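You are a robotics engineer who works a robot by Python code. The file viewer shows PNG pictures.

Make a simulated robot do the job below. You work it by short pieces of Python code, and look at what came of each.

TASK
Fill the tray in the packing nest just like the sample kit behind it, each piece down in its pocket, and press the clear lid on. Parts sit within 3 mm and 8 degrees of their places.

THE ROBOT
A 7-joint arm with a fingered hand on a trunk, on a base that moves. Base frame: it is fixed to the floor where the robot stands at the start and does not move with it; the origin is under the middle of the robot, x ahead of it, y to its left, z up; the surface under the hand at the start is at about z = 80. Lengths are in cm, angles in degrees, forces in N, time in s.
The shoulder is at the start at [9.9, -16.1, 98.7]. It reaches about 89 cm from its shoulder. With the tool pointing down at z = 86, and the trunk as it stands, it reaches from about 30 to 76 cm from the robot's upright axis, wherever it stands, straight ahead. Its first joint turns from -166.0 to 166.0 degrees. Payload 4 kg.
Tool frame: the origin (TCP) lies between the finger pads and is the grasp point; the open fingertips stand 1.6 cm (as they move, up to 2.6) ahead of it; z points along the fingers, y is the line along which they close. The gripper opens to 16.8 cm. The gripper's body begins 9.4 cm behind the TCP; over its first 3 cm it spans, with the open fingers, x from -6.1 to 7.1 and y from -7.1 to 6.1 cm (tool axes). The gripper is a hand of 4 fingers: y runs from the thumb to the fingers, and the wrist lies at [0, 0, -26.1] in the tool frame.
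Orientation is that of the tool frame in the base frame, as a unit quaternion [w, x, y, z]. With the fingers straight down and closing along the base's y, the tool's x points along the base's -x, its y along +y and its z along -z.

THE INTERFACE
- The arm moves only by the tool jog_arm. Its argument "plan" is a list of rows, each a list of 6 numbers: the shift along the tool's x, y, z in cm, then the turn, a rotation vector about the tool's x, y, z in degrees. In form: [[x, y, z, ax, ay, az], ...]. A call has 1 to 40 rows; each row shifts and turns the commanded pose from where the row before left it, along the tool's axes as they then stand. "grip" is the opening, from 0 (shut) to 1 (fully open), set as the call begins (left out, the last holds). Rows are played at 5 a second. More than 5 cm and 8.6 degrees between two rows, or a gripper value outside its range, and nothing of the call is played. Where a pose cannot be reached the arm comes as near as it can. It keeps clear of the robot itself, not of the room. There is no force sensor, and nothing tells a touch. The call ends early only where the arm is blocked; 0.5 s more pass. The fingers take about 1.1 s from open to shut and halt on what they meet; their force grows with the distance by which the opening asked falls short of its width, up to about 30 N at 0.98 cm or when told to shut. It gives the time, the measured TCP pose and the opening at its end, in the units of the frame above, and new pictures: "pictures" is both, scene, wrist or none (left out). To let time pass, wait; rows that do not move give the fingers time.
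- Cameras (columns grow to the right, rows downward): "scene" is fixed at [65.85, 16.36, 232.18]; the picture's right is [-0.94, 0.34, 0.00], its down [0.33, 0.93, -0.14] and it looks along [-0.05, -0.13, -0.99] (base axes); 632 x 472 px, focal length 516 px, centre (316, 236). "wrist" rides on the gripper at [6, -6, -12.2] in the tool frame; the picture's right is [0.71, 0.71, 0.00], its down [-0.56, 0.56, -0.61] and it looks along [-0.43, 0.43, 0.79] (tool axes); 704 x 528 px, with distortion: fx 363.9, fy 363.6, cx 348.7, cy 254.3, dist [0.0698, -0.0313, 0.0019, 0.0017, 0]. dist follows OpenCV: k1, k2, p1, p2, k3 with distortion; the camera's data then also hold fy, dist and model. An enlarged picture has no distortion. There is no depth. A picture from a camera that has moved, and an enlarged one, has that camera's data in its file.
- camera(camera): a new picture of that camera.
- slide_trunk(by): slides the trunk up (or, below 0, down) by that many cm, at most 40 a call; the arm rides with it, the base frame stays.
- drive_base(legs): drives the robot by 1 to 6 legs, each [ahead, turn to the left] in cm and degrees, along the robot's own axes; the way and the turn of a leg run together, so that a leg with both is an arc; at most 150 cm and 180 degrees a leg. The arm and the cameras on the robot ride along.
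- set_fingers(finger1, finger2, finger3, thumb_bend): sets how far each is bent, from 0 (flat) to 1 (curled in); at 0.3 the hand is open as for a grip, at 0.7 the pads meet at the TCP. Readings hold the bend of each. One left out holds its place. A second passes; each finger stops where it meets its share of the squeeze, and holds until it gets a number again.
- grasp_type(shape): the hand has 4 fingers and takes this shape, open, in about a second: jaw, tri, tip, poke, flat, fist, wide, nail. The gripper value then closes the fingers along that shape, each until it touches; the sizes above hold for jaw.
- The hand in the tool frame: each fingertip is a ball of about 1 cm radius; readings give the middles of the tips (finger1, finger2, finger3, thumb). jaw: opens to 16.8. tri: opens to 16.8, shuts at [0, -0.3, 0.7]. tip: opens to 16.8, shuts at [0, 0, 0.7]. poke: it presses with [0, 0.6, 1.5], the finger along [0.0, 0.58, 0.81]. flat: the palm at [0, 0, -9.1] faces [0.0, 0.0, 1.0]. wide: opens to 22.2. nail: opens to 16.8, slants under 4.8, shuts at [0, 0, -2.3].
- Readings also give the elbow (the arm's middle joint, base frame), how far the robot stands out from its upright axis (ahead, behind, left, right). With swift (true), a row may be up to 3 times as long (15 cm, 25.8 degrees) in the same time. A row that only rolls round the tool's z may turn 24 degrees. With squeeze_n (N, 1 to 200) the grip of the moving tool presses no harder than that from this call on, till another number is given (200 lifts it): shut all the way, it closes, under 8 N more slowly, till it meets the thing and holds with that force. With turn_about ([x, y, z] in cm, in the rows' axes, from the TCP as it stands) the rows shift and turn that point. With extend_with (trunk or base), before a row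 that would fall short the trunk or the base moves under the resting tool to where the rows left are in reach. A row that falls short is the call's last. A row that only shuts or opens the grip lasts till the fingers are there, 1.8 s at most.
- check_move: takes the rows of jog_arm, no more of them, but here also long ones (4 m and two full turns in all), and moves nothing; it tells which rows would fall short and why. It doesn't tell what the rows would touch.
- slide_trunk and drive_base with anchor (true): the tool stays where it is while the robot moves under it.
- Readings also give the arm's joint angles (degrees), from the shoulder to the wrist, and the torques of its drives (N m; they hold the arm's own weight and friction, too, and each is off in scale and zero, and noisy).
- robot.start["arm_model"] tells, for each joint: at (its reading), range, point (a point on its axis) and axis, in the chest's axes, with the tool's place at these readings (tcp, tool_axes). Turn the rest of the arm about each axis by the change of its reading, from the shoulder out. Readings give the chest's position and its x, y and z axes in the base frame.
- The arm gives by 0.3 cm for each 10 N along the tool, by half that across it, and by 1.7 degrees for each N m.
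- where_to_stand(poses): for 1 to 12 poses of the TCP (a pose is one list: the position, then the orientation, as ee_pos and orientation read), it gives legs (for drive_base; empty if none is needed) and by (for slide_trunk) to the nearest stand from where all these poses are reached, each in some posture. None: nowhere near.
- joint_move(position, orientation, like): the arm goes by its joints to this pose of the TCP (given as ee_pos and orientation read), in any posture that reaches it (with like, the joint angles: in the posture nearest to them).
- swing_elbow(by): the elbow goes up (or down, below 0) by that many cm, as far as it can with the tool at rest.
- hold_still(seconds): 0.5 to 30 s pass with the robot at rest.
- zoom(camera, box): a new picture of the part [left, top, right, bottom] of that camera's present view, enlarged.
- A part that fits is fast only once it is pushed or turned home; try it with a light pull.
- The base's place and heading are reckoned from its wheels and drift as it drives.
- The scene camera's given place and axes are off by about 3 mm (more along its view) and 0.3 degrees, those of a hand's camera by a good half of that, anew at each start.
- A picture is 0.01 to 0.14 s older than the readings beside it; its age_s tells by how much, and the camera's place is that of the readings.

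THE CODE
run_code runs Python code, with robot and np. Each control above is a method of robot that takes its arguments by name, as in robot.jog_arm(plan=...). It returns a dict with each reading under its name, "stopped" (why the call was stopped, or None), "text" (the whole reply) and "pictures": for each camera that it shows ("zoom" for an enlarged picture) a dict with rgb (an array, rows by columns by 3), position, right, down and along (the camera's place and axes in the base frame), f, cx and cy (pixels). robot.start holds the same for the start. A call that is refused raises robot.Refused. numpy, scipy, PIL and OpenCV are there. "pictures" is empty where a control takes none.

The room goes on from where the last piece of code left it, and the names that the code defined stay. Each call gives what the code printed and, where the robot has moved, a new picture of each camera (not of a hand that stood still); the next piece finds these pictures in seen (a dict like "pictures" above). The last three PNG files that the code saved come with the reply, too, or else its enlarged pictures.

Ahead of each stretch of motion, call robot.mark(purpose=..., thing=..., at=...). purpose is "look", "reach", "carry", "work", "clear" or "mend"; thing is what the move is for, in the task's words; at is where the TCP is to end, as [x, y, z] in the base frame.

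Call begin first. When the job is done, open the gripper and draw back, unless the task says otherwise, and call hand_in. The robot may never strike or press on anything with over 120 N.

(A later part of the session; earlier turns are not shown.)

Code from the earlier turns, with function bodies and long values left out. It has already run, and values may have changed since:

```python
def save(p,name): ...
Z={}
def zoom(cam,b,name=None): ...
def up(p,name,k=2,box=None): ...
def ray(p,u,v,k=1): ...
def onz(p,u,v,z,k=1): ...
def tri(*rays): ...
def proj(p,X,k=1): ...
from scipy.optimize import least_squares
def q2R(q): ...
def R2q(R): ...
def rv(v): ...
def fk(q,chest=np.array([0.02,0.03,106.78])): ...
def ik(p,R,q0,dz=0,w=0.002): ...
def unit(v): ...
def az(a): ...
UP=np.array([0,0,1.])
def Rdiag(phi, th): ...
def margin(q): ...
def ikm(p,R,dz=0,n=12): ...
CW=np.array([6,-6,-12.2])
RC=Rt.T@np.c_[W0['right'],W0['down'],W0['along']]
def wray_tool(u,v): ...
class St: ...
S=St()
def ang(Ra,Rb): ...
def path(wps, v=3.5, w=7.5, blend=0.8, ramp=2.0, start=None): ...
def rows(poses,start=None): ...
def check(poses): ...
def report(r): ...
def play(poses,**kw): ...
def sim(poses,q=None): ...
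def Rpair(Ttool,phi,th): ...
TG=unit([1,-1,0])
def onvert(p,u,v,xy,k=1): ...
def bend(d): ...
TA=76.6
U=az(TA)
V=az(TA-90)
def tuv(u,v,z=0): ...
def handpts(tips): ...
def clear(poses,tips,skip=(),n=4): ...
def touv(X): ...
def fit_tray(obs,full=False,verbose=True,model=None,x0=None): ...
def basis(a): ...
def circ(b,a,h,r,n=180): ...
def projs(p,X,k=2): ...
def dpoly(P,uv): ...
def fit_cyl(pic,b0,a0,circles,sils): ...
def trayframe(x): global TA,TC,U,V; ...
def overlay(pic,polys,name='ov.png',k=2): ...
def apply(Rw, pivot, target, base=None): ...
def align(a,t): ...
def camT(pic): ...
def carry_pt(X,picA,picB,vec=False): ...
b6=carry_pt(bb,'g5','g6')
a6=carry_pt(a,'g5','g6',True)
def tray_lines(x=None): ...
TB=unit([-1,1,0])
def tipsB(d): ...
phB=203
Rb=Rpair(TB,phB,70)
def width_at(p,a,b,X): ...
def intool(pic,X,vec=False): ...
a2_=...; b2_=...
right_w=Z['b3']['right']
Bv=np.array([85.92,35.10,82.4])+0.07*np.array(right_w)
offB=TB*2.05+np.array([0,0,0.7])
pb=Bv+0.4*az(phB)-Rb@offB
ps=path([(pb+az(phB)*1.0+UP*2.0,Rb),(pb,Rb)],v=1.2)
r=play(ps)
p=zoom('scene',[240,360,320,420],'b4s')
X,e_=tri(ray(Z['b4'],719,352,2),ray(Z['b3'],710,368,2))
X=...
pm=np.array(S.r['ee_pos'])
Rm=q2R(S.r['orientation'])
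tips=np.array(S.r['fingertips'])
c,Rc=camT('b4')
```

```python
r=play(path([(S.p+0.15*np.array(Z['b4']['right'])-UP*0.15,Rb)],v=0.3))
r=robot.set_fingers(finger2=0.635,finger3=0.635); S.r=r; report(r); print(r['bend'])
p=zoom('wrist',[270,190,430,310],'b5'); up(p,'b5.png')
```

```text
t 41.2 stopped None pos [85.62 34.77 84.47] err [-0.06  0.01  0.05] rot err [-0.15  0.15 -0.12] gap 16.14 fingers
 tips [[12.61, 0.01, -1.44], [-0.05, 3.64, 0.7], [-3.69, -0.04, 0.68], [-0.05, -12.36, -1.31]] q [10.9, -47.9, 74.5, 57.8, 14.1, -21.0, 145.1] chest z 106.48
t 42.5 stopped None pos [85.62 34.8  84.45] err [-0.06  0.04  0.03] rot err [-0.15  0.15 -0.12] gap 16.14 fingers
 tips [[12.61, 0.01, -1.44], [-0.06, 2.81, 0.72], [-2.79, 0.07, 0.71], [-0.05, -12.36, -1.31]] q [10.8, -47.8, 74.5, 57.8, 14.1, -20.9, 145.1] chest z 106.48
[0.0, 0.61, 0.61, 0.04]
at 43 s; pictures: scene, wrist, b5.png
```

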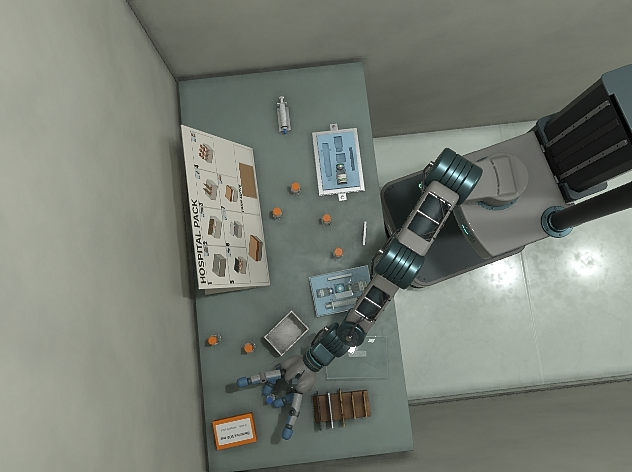

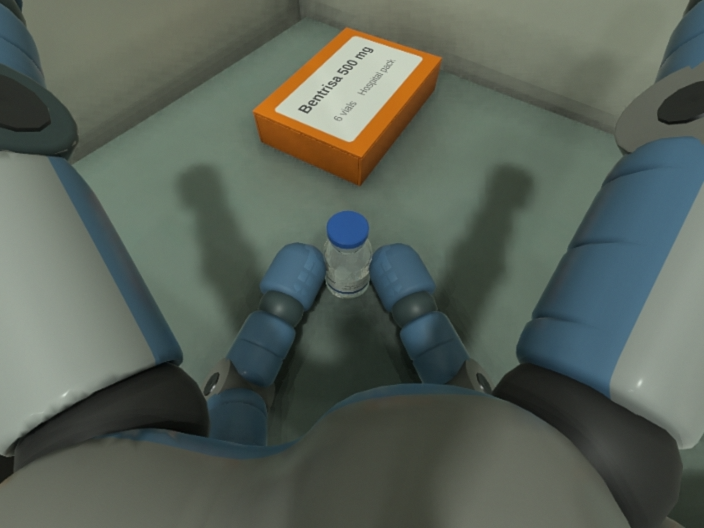

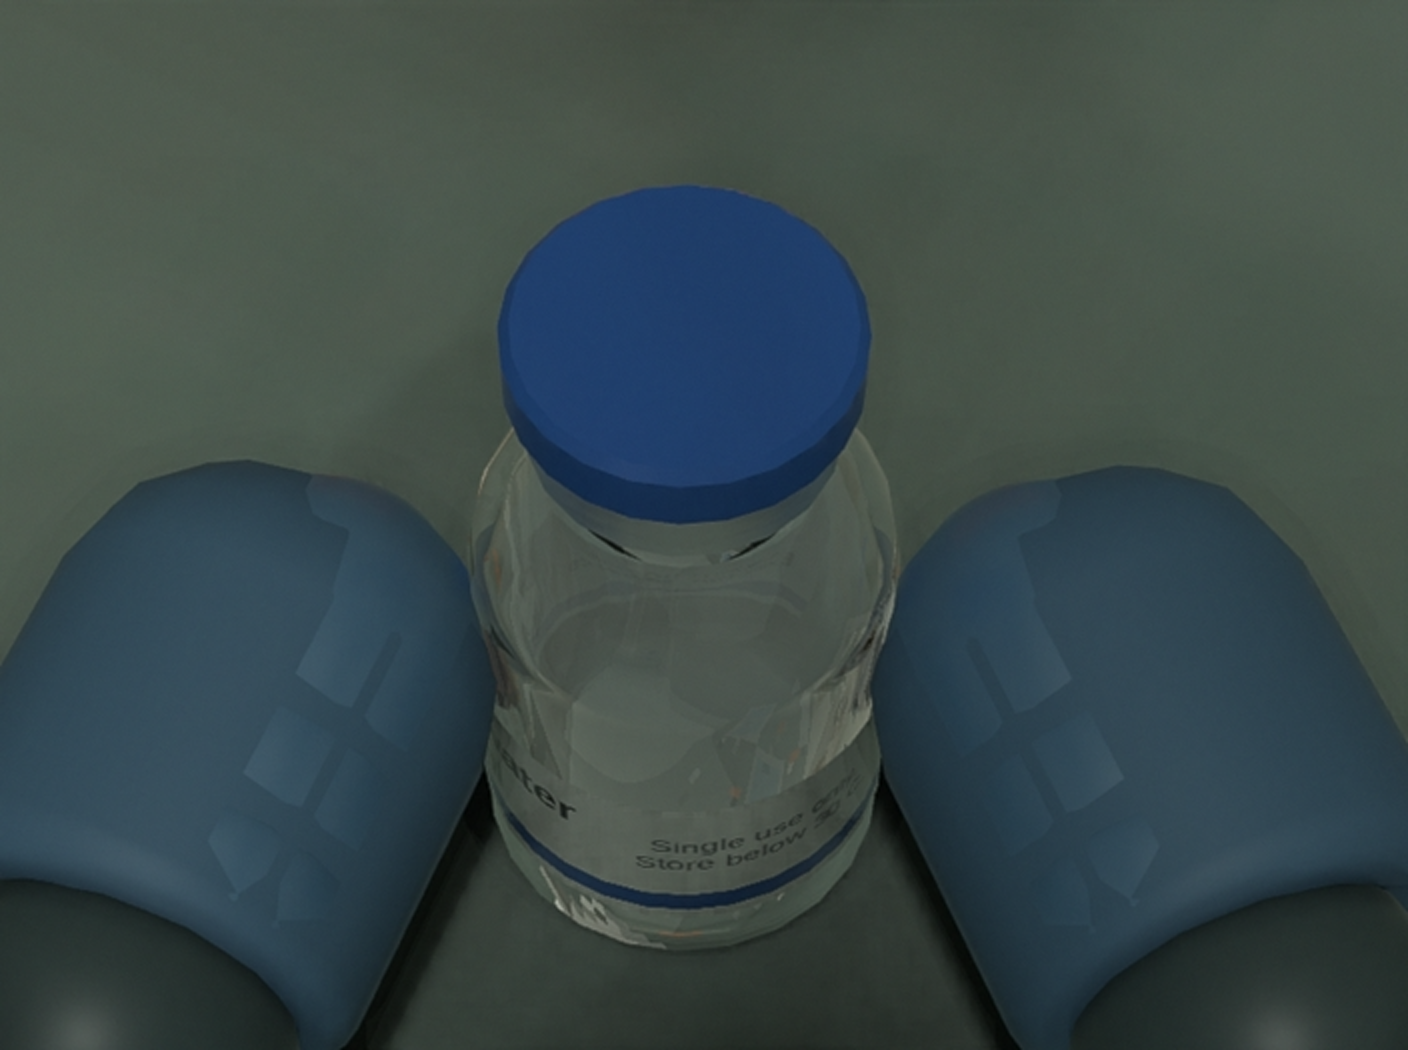

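```python
robot.mark(purpose='carry',thing='blue vial',at=[42.6,-26.5,83])
r=play([(S.p,S.R)]*3+path([(S.p+UP*2,Rb)],v=1.0)); print(r['bend'])
p=zoom('wrist',[270,190,430,310],'b6'); up(p,'b6.png')
```

```text
t 44.5 stopped None pos [85.63 34.83 86.47] err [-0.05  0.07  0.05] rot err [-0.15  0.15 -0.12] gap 16.14 fingers
 tips [[12.61, 0.01, -1.44], [0.01, 2.53, 0.84], [-2.51, -0.03, 0.74], [-0.05, -12.36, -1.31]] q [11.6, -48.7, 71.5, 59.3, 14.1, -19.5, 144.8] chest z 106.48
[0.0, 0.62, 0.63, 0.04]
at 45 s; pictures: scene, wrist, b6.png
```

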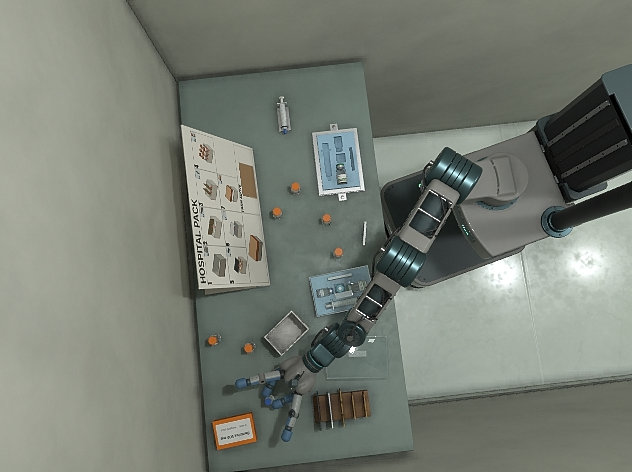

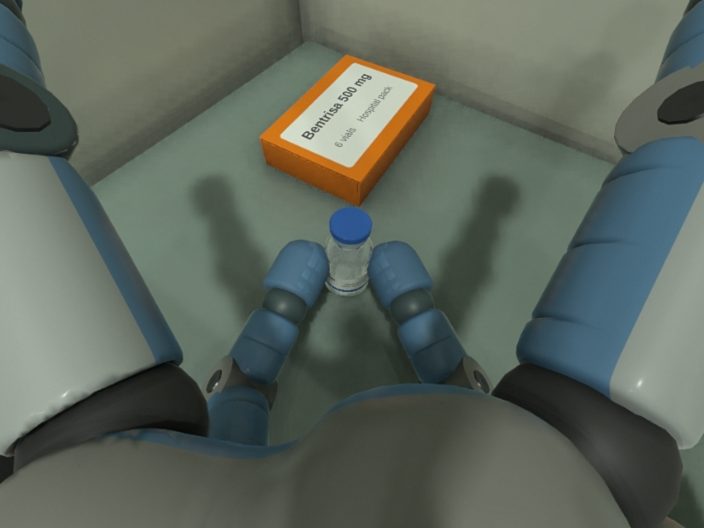

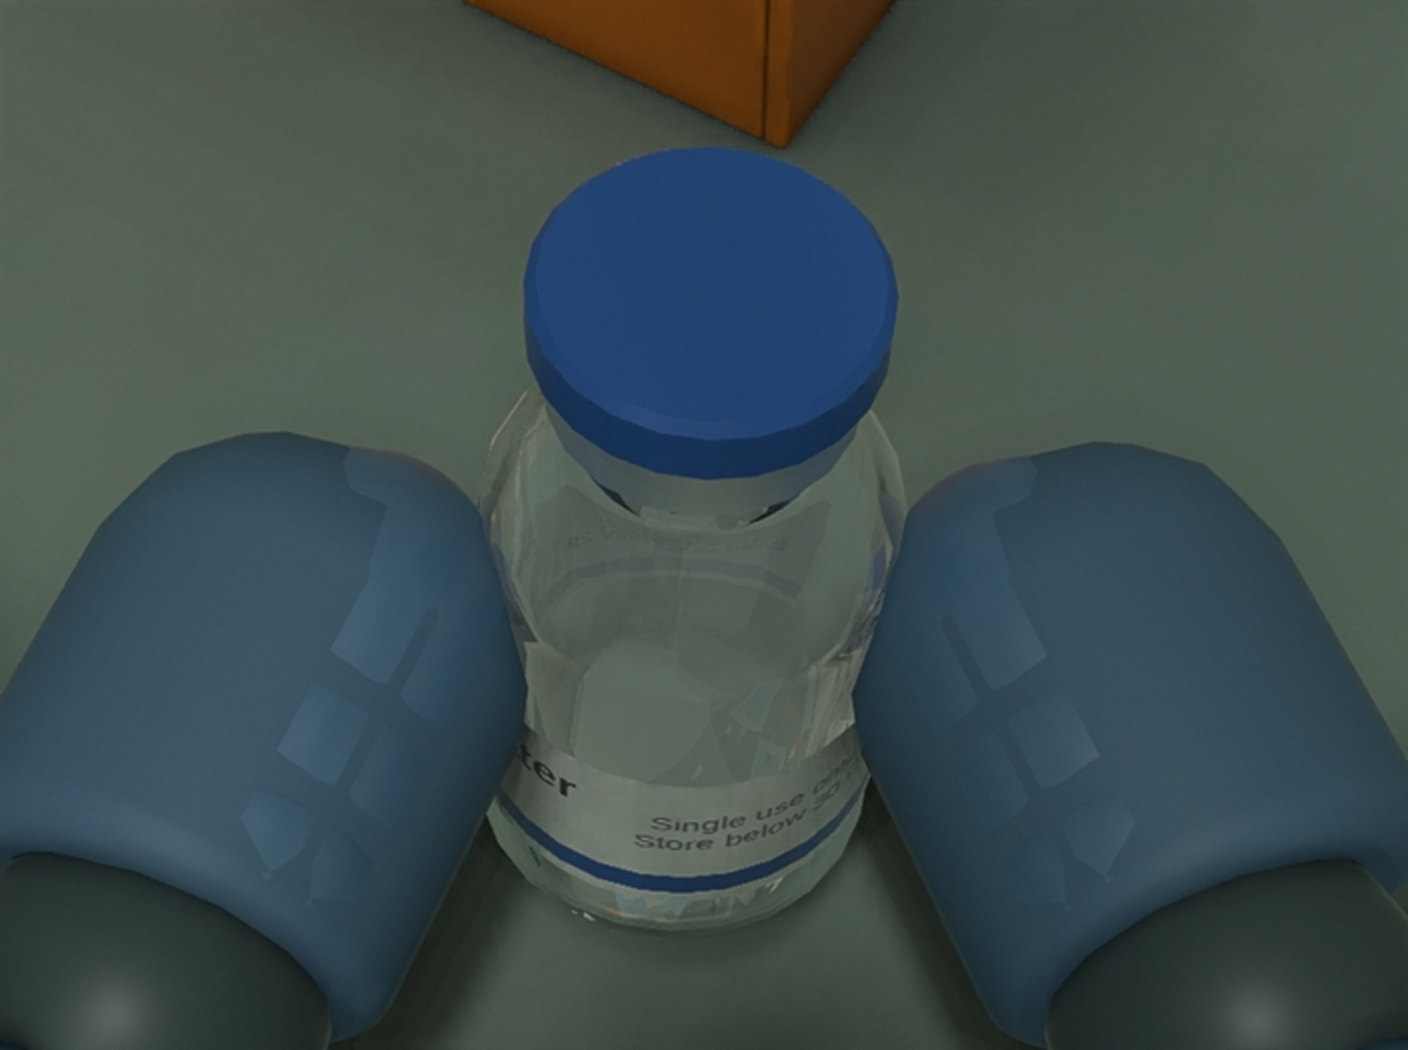

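```python
X=onz(Z['b4'],719,352,84.7,2); base=np.r_[X[:2],80.03]; print(X)
def hfeat(pic,uv,r,xy):
    o,d=ray(Z[pic],*uv,2); return onvert(Z[pic],*uv,np.array(xy[:2])-r*unit(d[:2]),2)[2]-80.03
print('stripe lo',hfeat('b4',(710,920),1.11,X),'stripe hi',hfeat('b4',(710,905),1.11,X),'cap lo',hfeat('b4',(714,542),0.875,X),'cap side hi',hfeat('b4',(714,505),0.875,X),'body r',width_at(Z['b4'],(506,620),(924,620),np.r_[X[:2],82.6])/2)
overlay('b4',[circ(base,UP,h,r) for h,r in [(0,0.98),(0.2,1.1),(0.75,1.11),(4.3,0.875),(4.6,0.875),(4.67,0.82)]])
```

```text
[85.72 35.02 84.7 ]
stripe lo 0.8296871443186973 stripe hi 1.019542929712017 cap lo 4.3788860390614275 cap side hi 4.694150274175172 body r 1.10113415154294
at 45 s; pictures: ov.png
```

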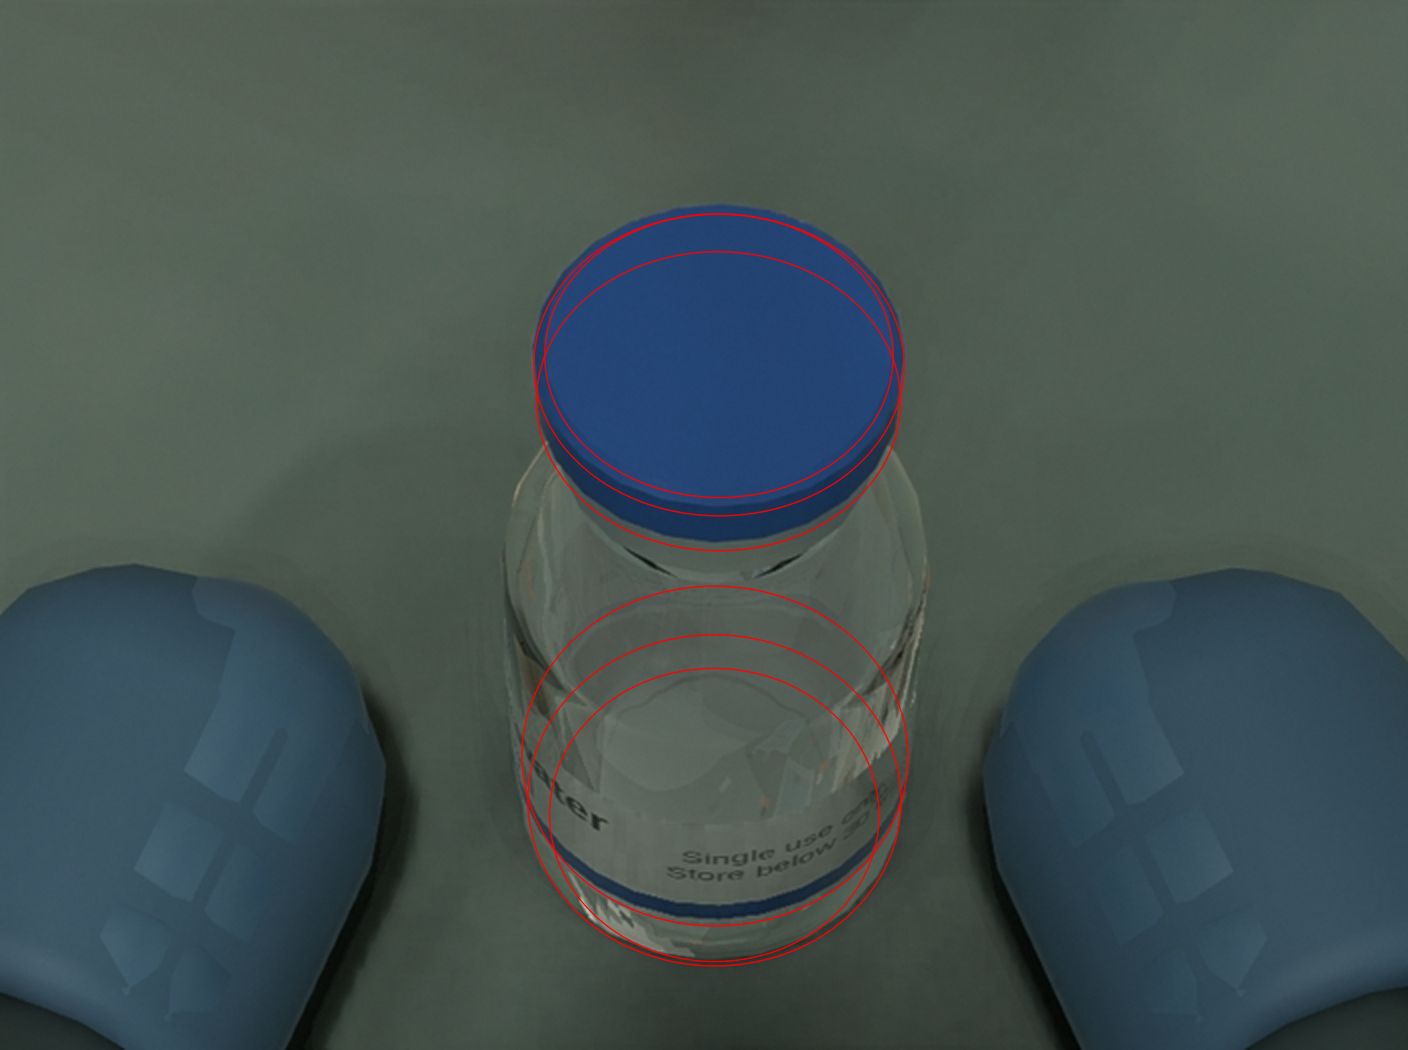

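```python
def fit_circs(pic,b0,a0,circles,sils=()):
    p=Z[pic]; e1,e2=basis(a0)
    pose=lambda x:(b0+x[:3],unit(a0+e1*x[3]+e2*x[4]))
    def f(x):
        b,a=pose(x); o=[]
        for h,r,pts in circles:
            P=projs(p,circ(b,a,h,r)); o+=[dpoly(P,np.array(q,float)) for q in pts]
        for r,pts in sils:
            for q in pts:
                oo,d=ray(p,*q,2); n=unit(np.cross(d,a)); o.append((abs((b-oo)@n)-r)*2*p['f']/np.linalg.norm(b-oo))
        return np.array(o)
    s=least_squares(f,np.zeros(5),x_scale=[1,1,1,.2,.2]); print('res',s.fun.round(1)); return pose(s.x)
bq,aq=fit_circs('b4',base,UP,[(0.83,1.11,[(710,920),(600,890),(820,895)]),(4.38,0.875,[(714,542),(610,514),(820,516)]),(4.69,0.875,[(714,505),(720,204),(533,352),(904,352)])]); print(bq,aq)
bq,aq=fit_circs('b6',base+UP*2.1,UP,[(0.83,1.11,[(680,893),(570,864),(790,868)]),(4.38,0.875,[(710,479),(605,449),(815,453)]),(4.69,0.875,[(710,440),(710,147),(524,290),(899,297)])]); print(bq,aq)
overlay('b6',[circ(bq,aq,h,r) for h,r in [(0.07,0.98),(0.83,1.11),(4.38,0.875),(4.69,0.875)]])
bt=intool('b6',bq+0.07*aq); atl=intool('b6',aq,True); c=TB*1.78+[0,0,0.78]; h=(c-bt)@atl; print('h',h,'off',bt+h*atl-c,atl)
trayframe([43.93,-23.5,81.8,76.47])
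Rp=Rpair(TB,TA+180,-17); print('elev',np.degrees(np.arcsin((Rp@atl)[2])),'yaw',np.degrees(np.arctan2((Rp@atl)@V,(Rp@atl)@U)))
Rp=align(unit((Rp@atl)*[1,1,0]),U)@Rp
ppB=tuv(-7.42,-0.61,2.6)-Rp@bt
tipsnow=S.r['fingertips']
wps=[(S.p+UP*8,Rb,3.0),(np.array([77,27,100.]),Rpair(TB,phB+2,60)),(np.array([52,-10,98.]),Rpair(TB,243,12)),(ppB+UP*5,Rp),(ppB,Rp,1.8)]
ps=path(wps,v=4.2,w=7)
print(len(ps),check(ps),sim(ps),clear(ps,tipsnow,skip=('blue',)),clear([(ppB-UP*2.0,Rp)],tipsnow))
```

```text
res [1.6 1.  0.8 0.1 1.  0.5 0.3 0.1 0.6 0.2]
[85.71 35.03 80.01] [0. 0. 1.]
res [1.  0.7 0.7 0.5 1.4 1.6 1.9 0.1 0.1 0.3]
[85.88 34.99 81.93] [ 0.06 -0.02  1.  ]
h 2.4424802104299084 off [ 0.05 -0.05  0.21] [ 0.7  -0.64 -0.3 ]
elev 0.6773354675532833 yaw 2.3668883555527565
27 every row is in reach
fingertips at the last pose, as now bent (base frame): [[53.1, -19.1, 83.9], [44.0, -28.5, 84.8], [40.5, -27.7, 84.9], [35.7, -15.9, 83.8]] (array([ 72., -71.,  21., 121.,  22.,  39.,  42.]), np.float64(0.0)) [('nest', (1.57, 26, 0)), ('tray', (1.81, 26, 7)), ('box', (2.01, 0, 12)), ('table', (2.58, 26, 21))] [('nest', (-0.23, 0, 0)), ('tray', (-0.19, 0, 7)), ('table', (0.58, 0, 21)), ('o1', (4.07, 0, 0))]
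at 45 s; pictures: scene, wrist, ov.png
```

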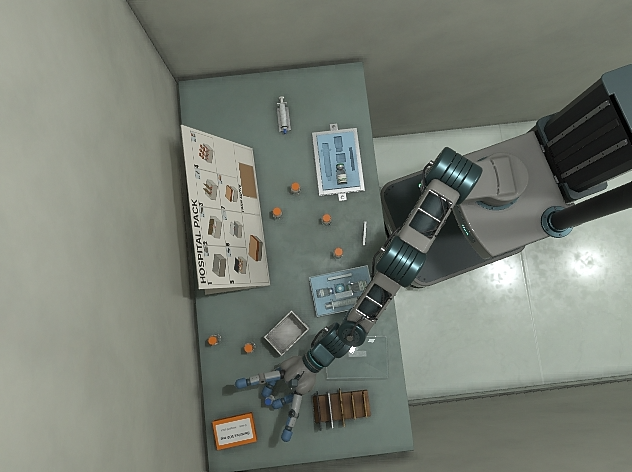

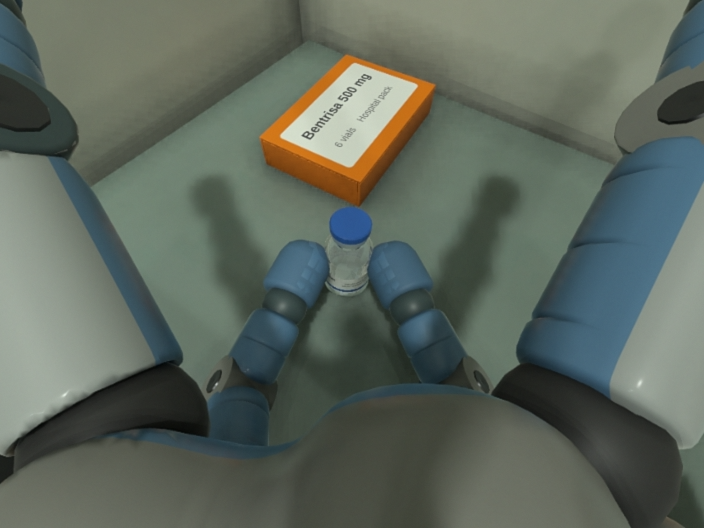

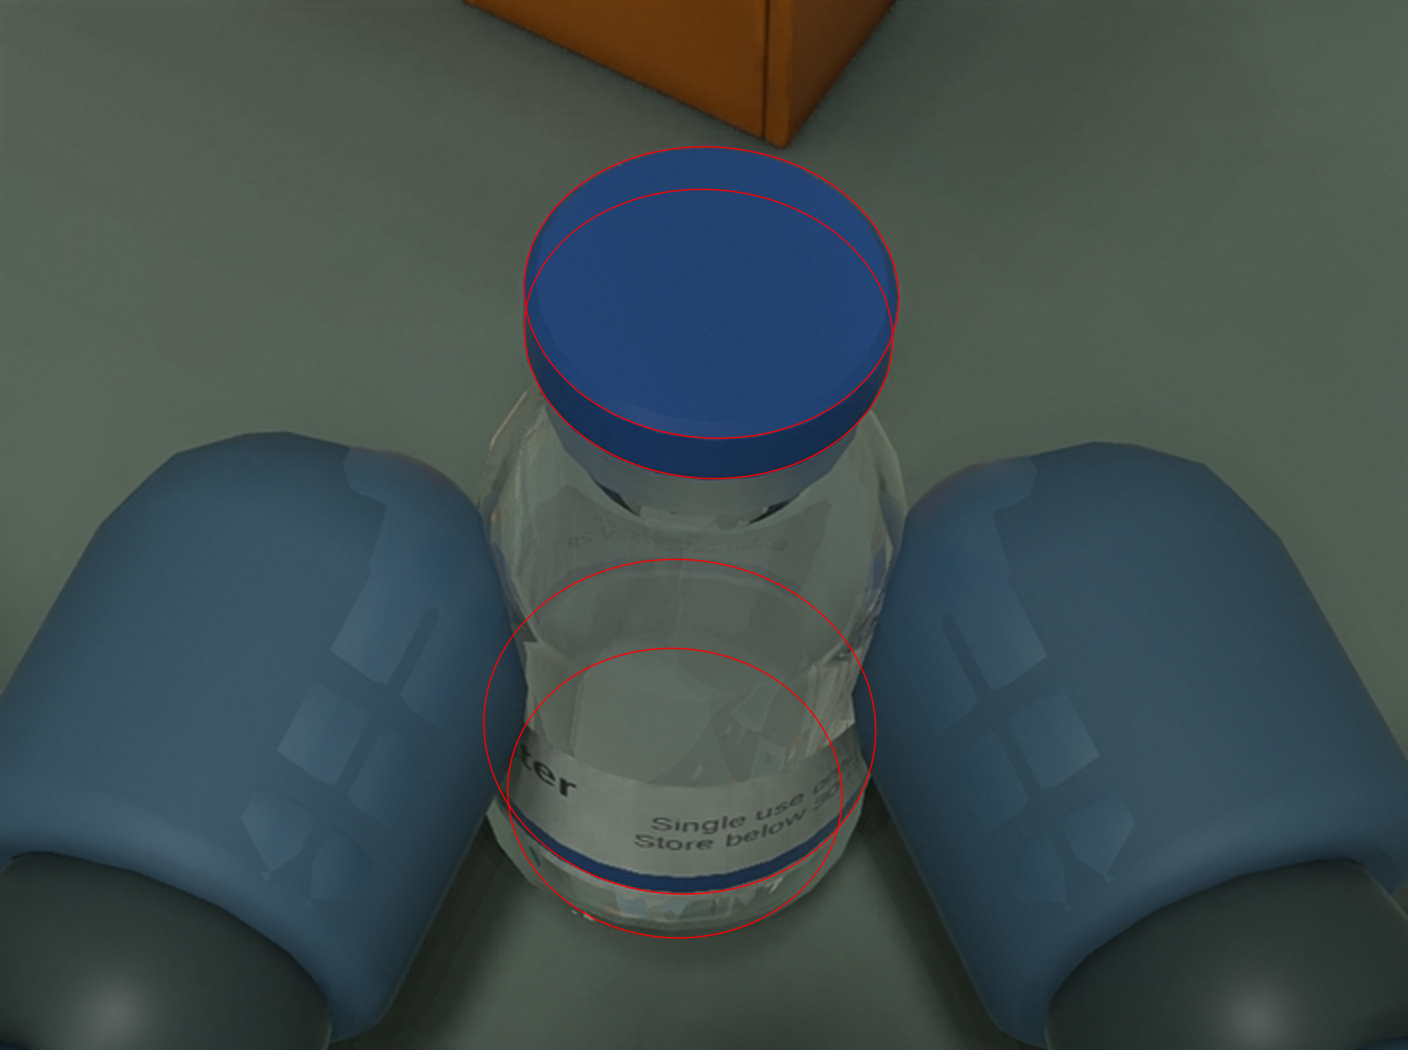

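```python
Rp=Rpair(TB,TA+180,-13.5); Rp=align(unit((Rp@atl)*[1,1,0]),U)@Rp
ppB=tuv(-7.42,-0.61,2.0)-Rp@bt
wps=[(S.p+UP*8,Rb,3.0),(np.array([77,27,100.]),Rpair(TB,phB+2,60)),(np.array([52,-10,98.]),Rpair(TB,243,12)),(ppB+UP*5,Rp),(ppB,Rp,1.6)]
ps=path(wps,v=4.2,w=7)
print(clear([(ppB-UP*1.3,Rp)],tipsnow))
r=play(ps)
p=zoom('wrist',[250,170,450,320],'b7'); up(p,'b7.png')
p=zoom('wrist',[170,20,550,305],'b7c'); up(p,'b7c.png')
```

```text
[('tray', (0.06, 0, 7)), ('nest', (0.53, 0, 0)), ('table', (1.48, 0, 21)), ('o1', (4.06, 0, 0))]
t 50.3 stopped None pos [ 42.67 -26.25  84.65] err [0.13 0.09 0.11] rot err [-0.24 -0.11  0.02] gap 16.14 fingers
 tips [[12.61, 0.01, -1.44], [0.0, 2.6, 0.68], [-2.51, -0.03, 0.74], [-0.05, -12.36, -1.31]] q [76.6, -73.7, 22.6, 118.3, 17.6, 39.5, 42.1] chest z 106.83
at 50 s; pictures: scene, wrist, b7.png, b7c.png
```

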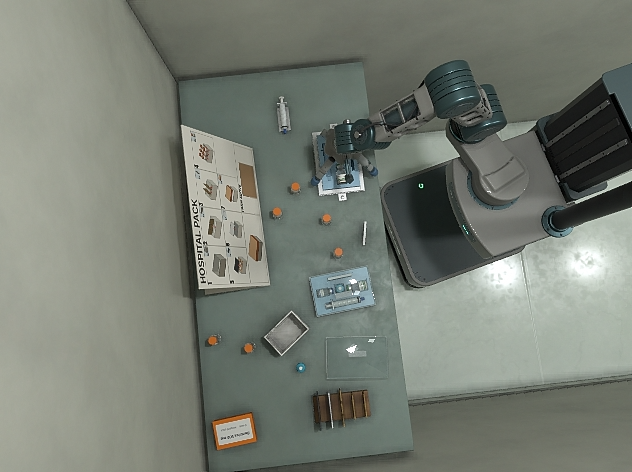

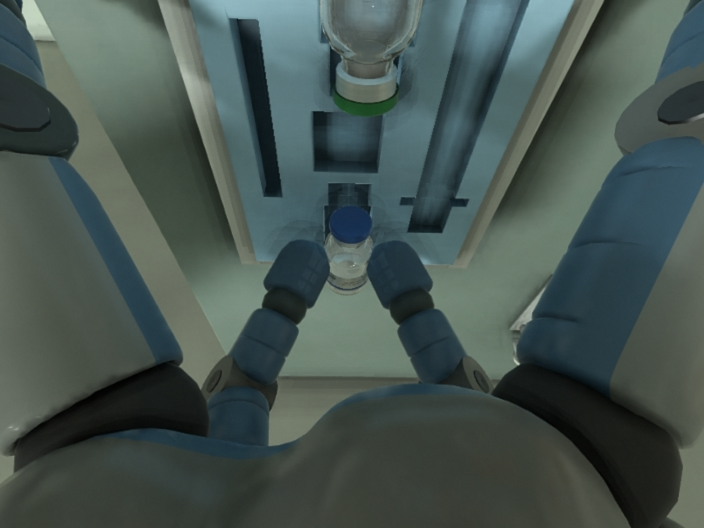

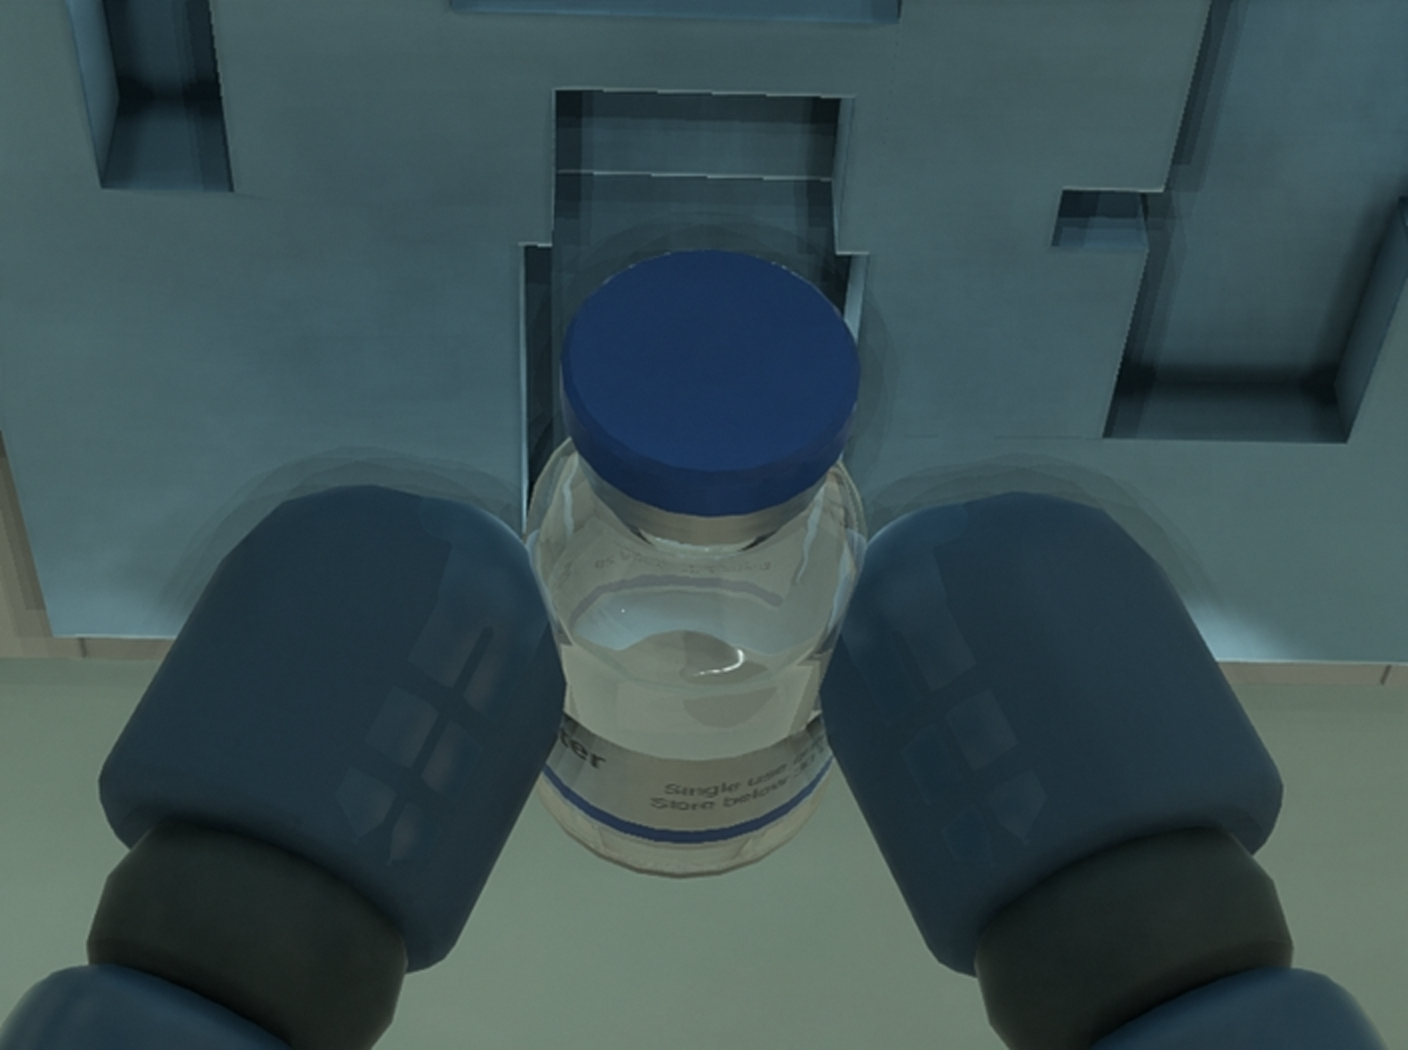

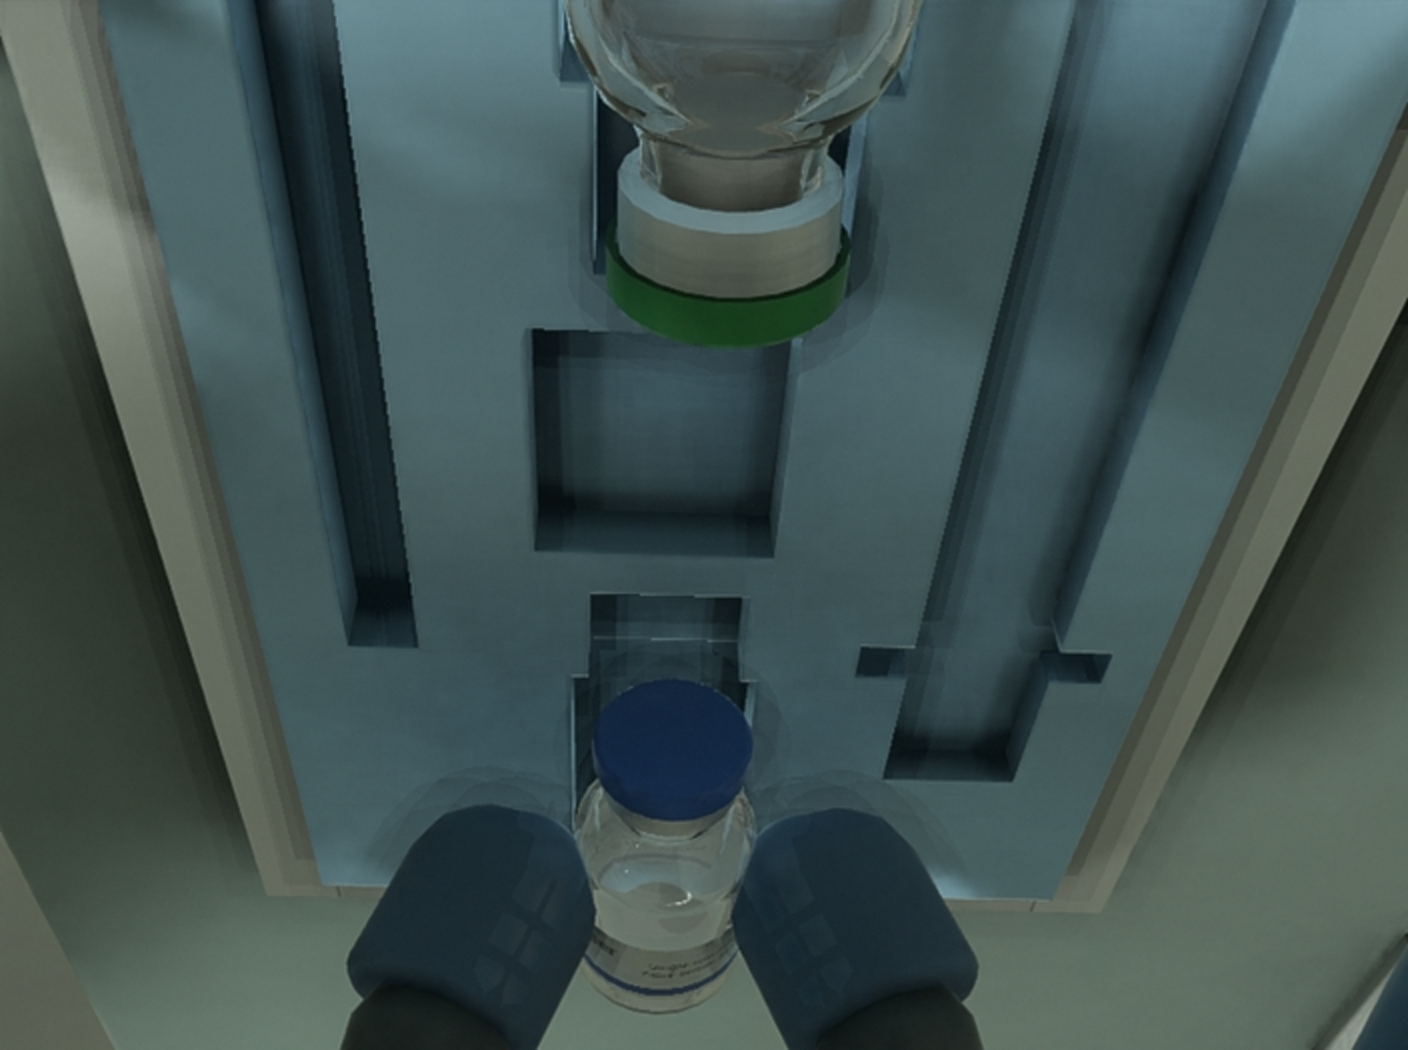

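```python
obsb=[('b7',dict(a2=(449,12),a1=(899,23),b_nr=(552,89),b_nl=(856,97),b_sr=(518,243),b_sl=(869,254),l2=(99,188),l1=(233,192),s2=(1102,437),s1=(1348,443),fl4=(1059,190),fl3=(1052,246),trt=(54,637))),
('b7c',dict(a3=(526,328),a4=(803,338),fl2=(1112,655),fl1=(1101,683),tlt=(1055,899),trt=(323,885),g_sr=(559,81),g_sl=(907,96)))]
xb,res=fit_tray(obsb); print(res.reshape(-1,2).round(0).tolist()); fit_tray(obsb,True); trayframe(xb)
b0=carry_pt(bq,'b6','b7'); a0=carry_pt(aq,'b6','b7',True)
print('rigid',touv(b0+0.07*a0),touv(b0+4.75*a0))
bq7,aq7=fit_circs('b7',b0,a0,[(0.83,1.11,[(685,843),(600,821),(775,823)]),(4.38,0.875,[(710,516),(625,491),(795,494)]),(4.69,0.875,[(710,472),(712,250),(561,360),(860,368)])])
print('fit',touv(bq7+0.07*aq7),touv(bq7+4.75*aq7))
overlay('b7',[circ(bq7,aq7,h,r) for h,r in [(0.07,0.98),(0.83,1.11),(4.38,0.875),(4.69,0.875)]]+tray_lines())
def toolpose(pic): c,Rc=camT(pic); Rm=Rc@RC.T; return c-Rm@CW,Rm
pm,Rm=toolpose('b7'); print('tips',[touv(pm+Rm@np.array(t)) for t in S.r['fingertips']])
```

```text
fit [ 43.9  -23.32  81.96  76.33] rms 2.04 max 5.4
[[1.0, -0.0], [0.0, 3.0], [5.0, -1.0], [-4.0, 0.0], [2.0, 2.0], [2.0, 1.0], [-1.0, -2.0], [-1.0, -2.0], [2.0, 1.0], [-3.0, 1.0], [3.0, -1.0], [-2.0, 1.0], [-0.0, -4.0], [-1.0, 2.0], [-0.0, 2.0], [1.0, -1.0], [0.0, 2.0], [0.0, 1.0], [-1.0, -2.0], [-5.0, -2.0], [-3.0, -2.0]]
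fit [ 43.9  -23.32  81.95  76.26  -0.04   0.27] rms 1.9 max 5.8
rigid [-7.36 -0.58  2.  ] [-2.69 -0.59  2.32]
res [1.6 0.2 0.3 4.3 1.7 2.  7.3 0.9 0.8 0.6]
fit [-7.41 -0.57  1.89] [-2.74 -0.58  2.2 ]
tips [array([6.34, 7.87, 2.05]), array([-4.9 ,  1.26,  2.51]), array([-4.98, -2.38,  2.41]), array([ 5.36, -9.8 ,  1.91])]
at 50 s; pictures: ov.png
```

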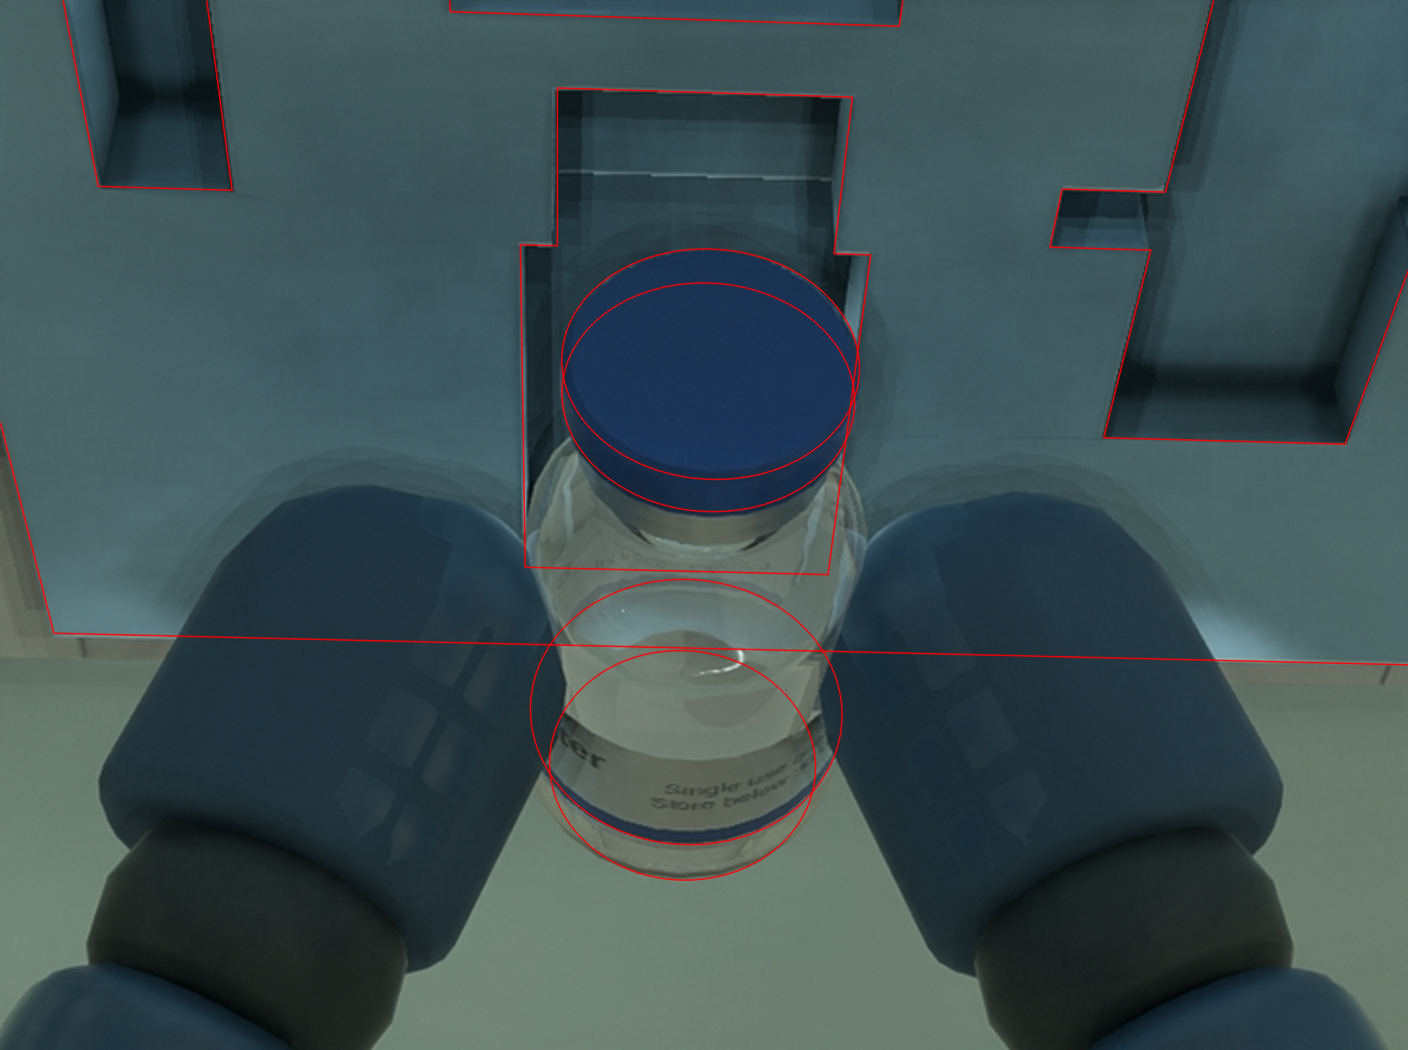

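```python
r=play(path([(S.p-UP*1.35-U*0.06-V*0.03,S.R)],v=0.45))
p=zoom('wrist',[250,170,450,320],'b8'); up(p,'b8.png')
p=zoom('wrist',[170,20,550,305],'b8c'); up(p,'b8c.png')
```

```text
t 51.9 stopped None pos [ 42.47 -26.26  83.45] err [-0.03  0.13  0.26] rot err [-0.1  -0.19  0.02] gap 16.14 fingers
 tips [[12.61, 0.01, -1.44], [0.0, 2.6, 0.68], [-2.51, -0.03, 0.74], [-0.05, -12.36, -1.31]] q [76.6, -73.5, 24.4, 118.9, 17.0, 37.2, 42.8] chest z 106.83
at 52 s; pictures: scene, wrist, b8.png, b8c.png
```

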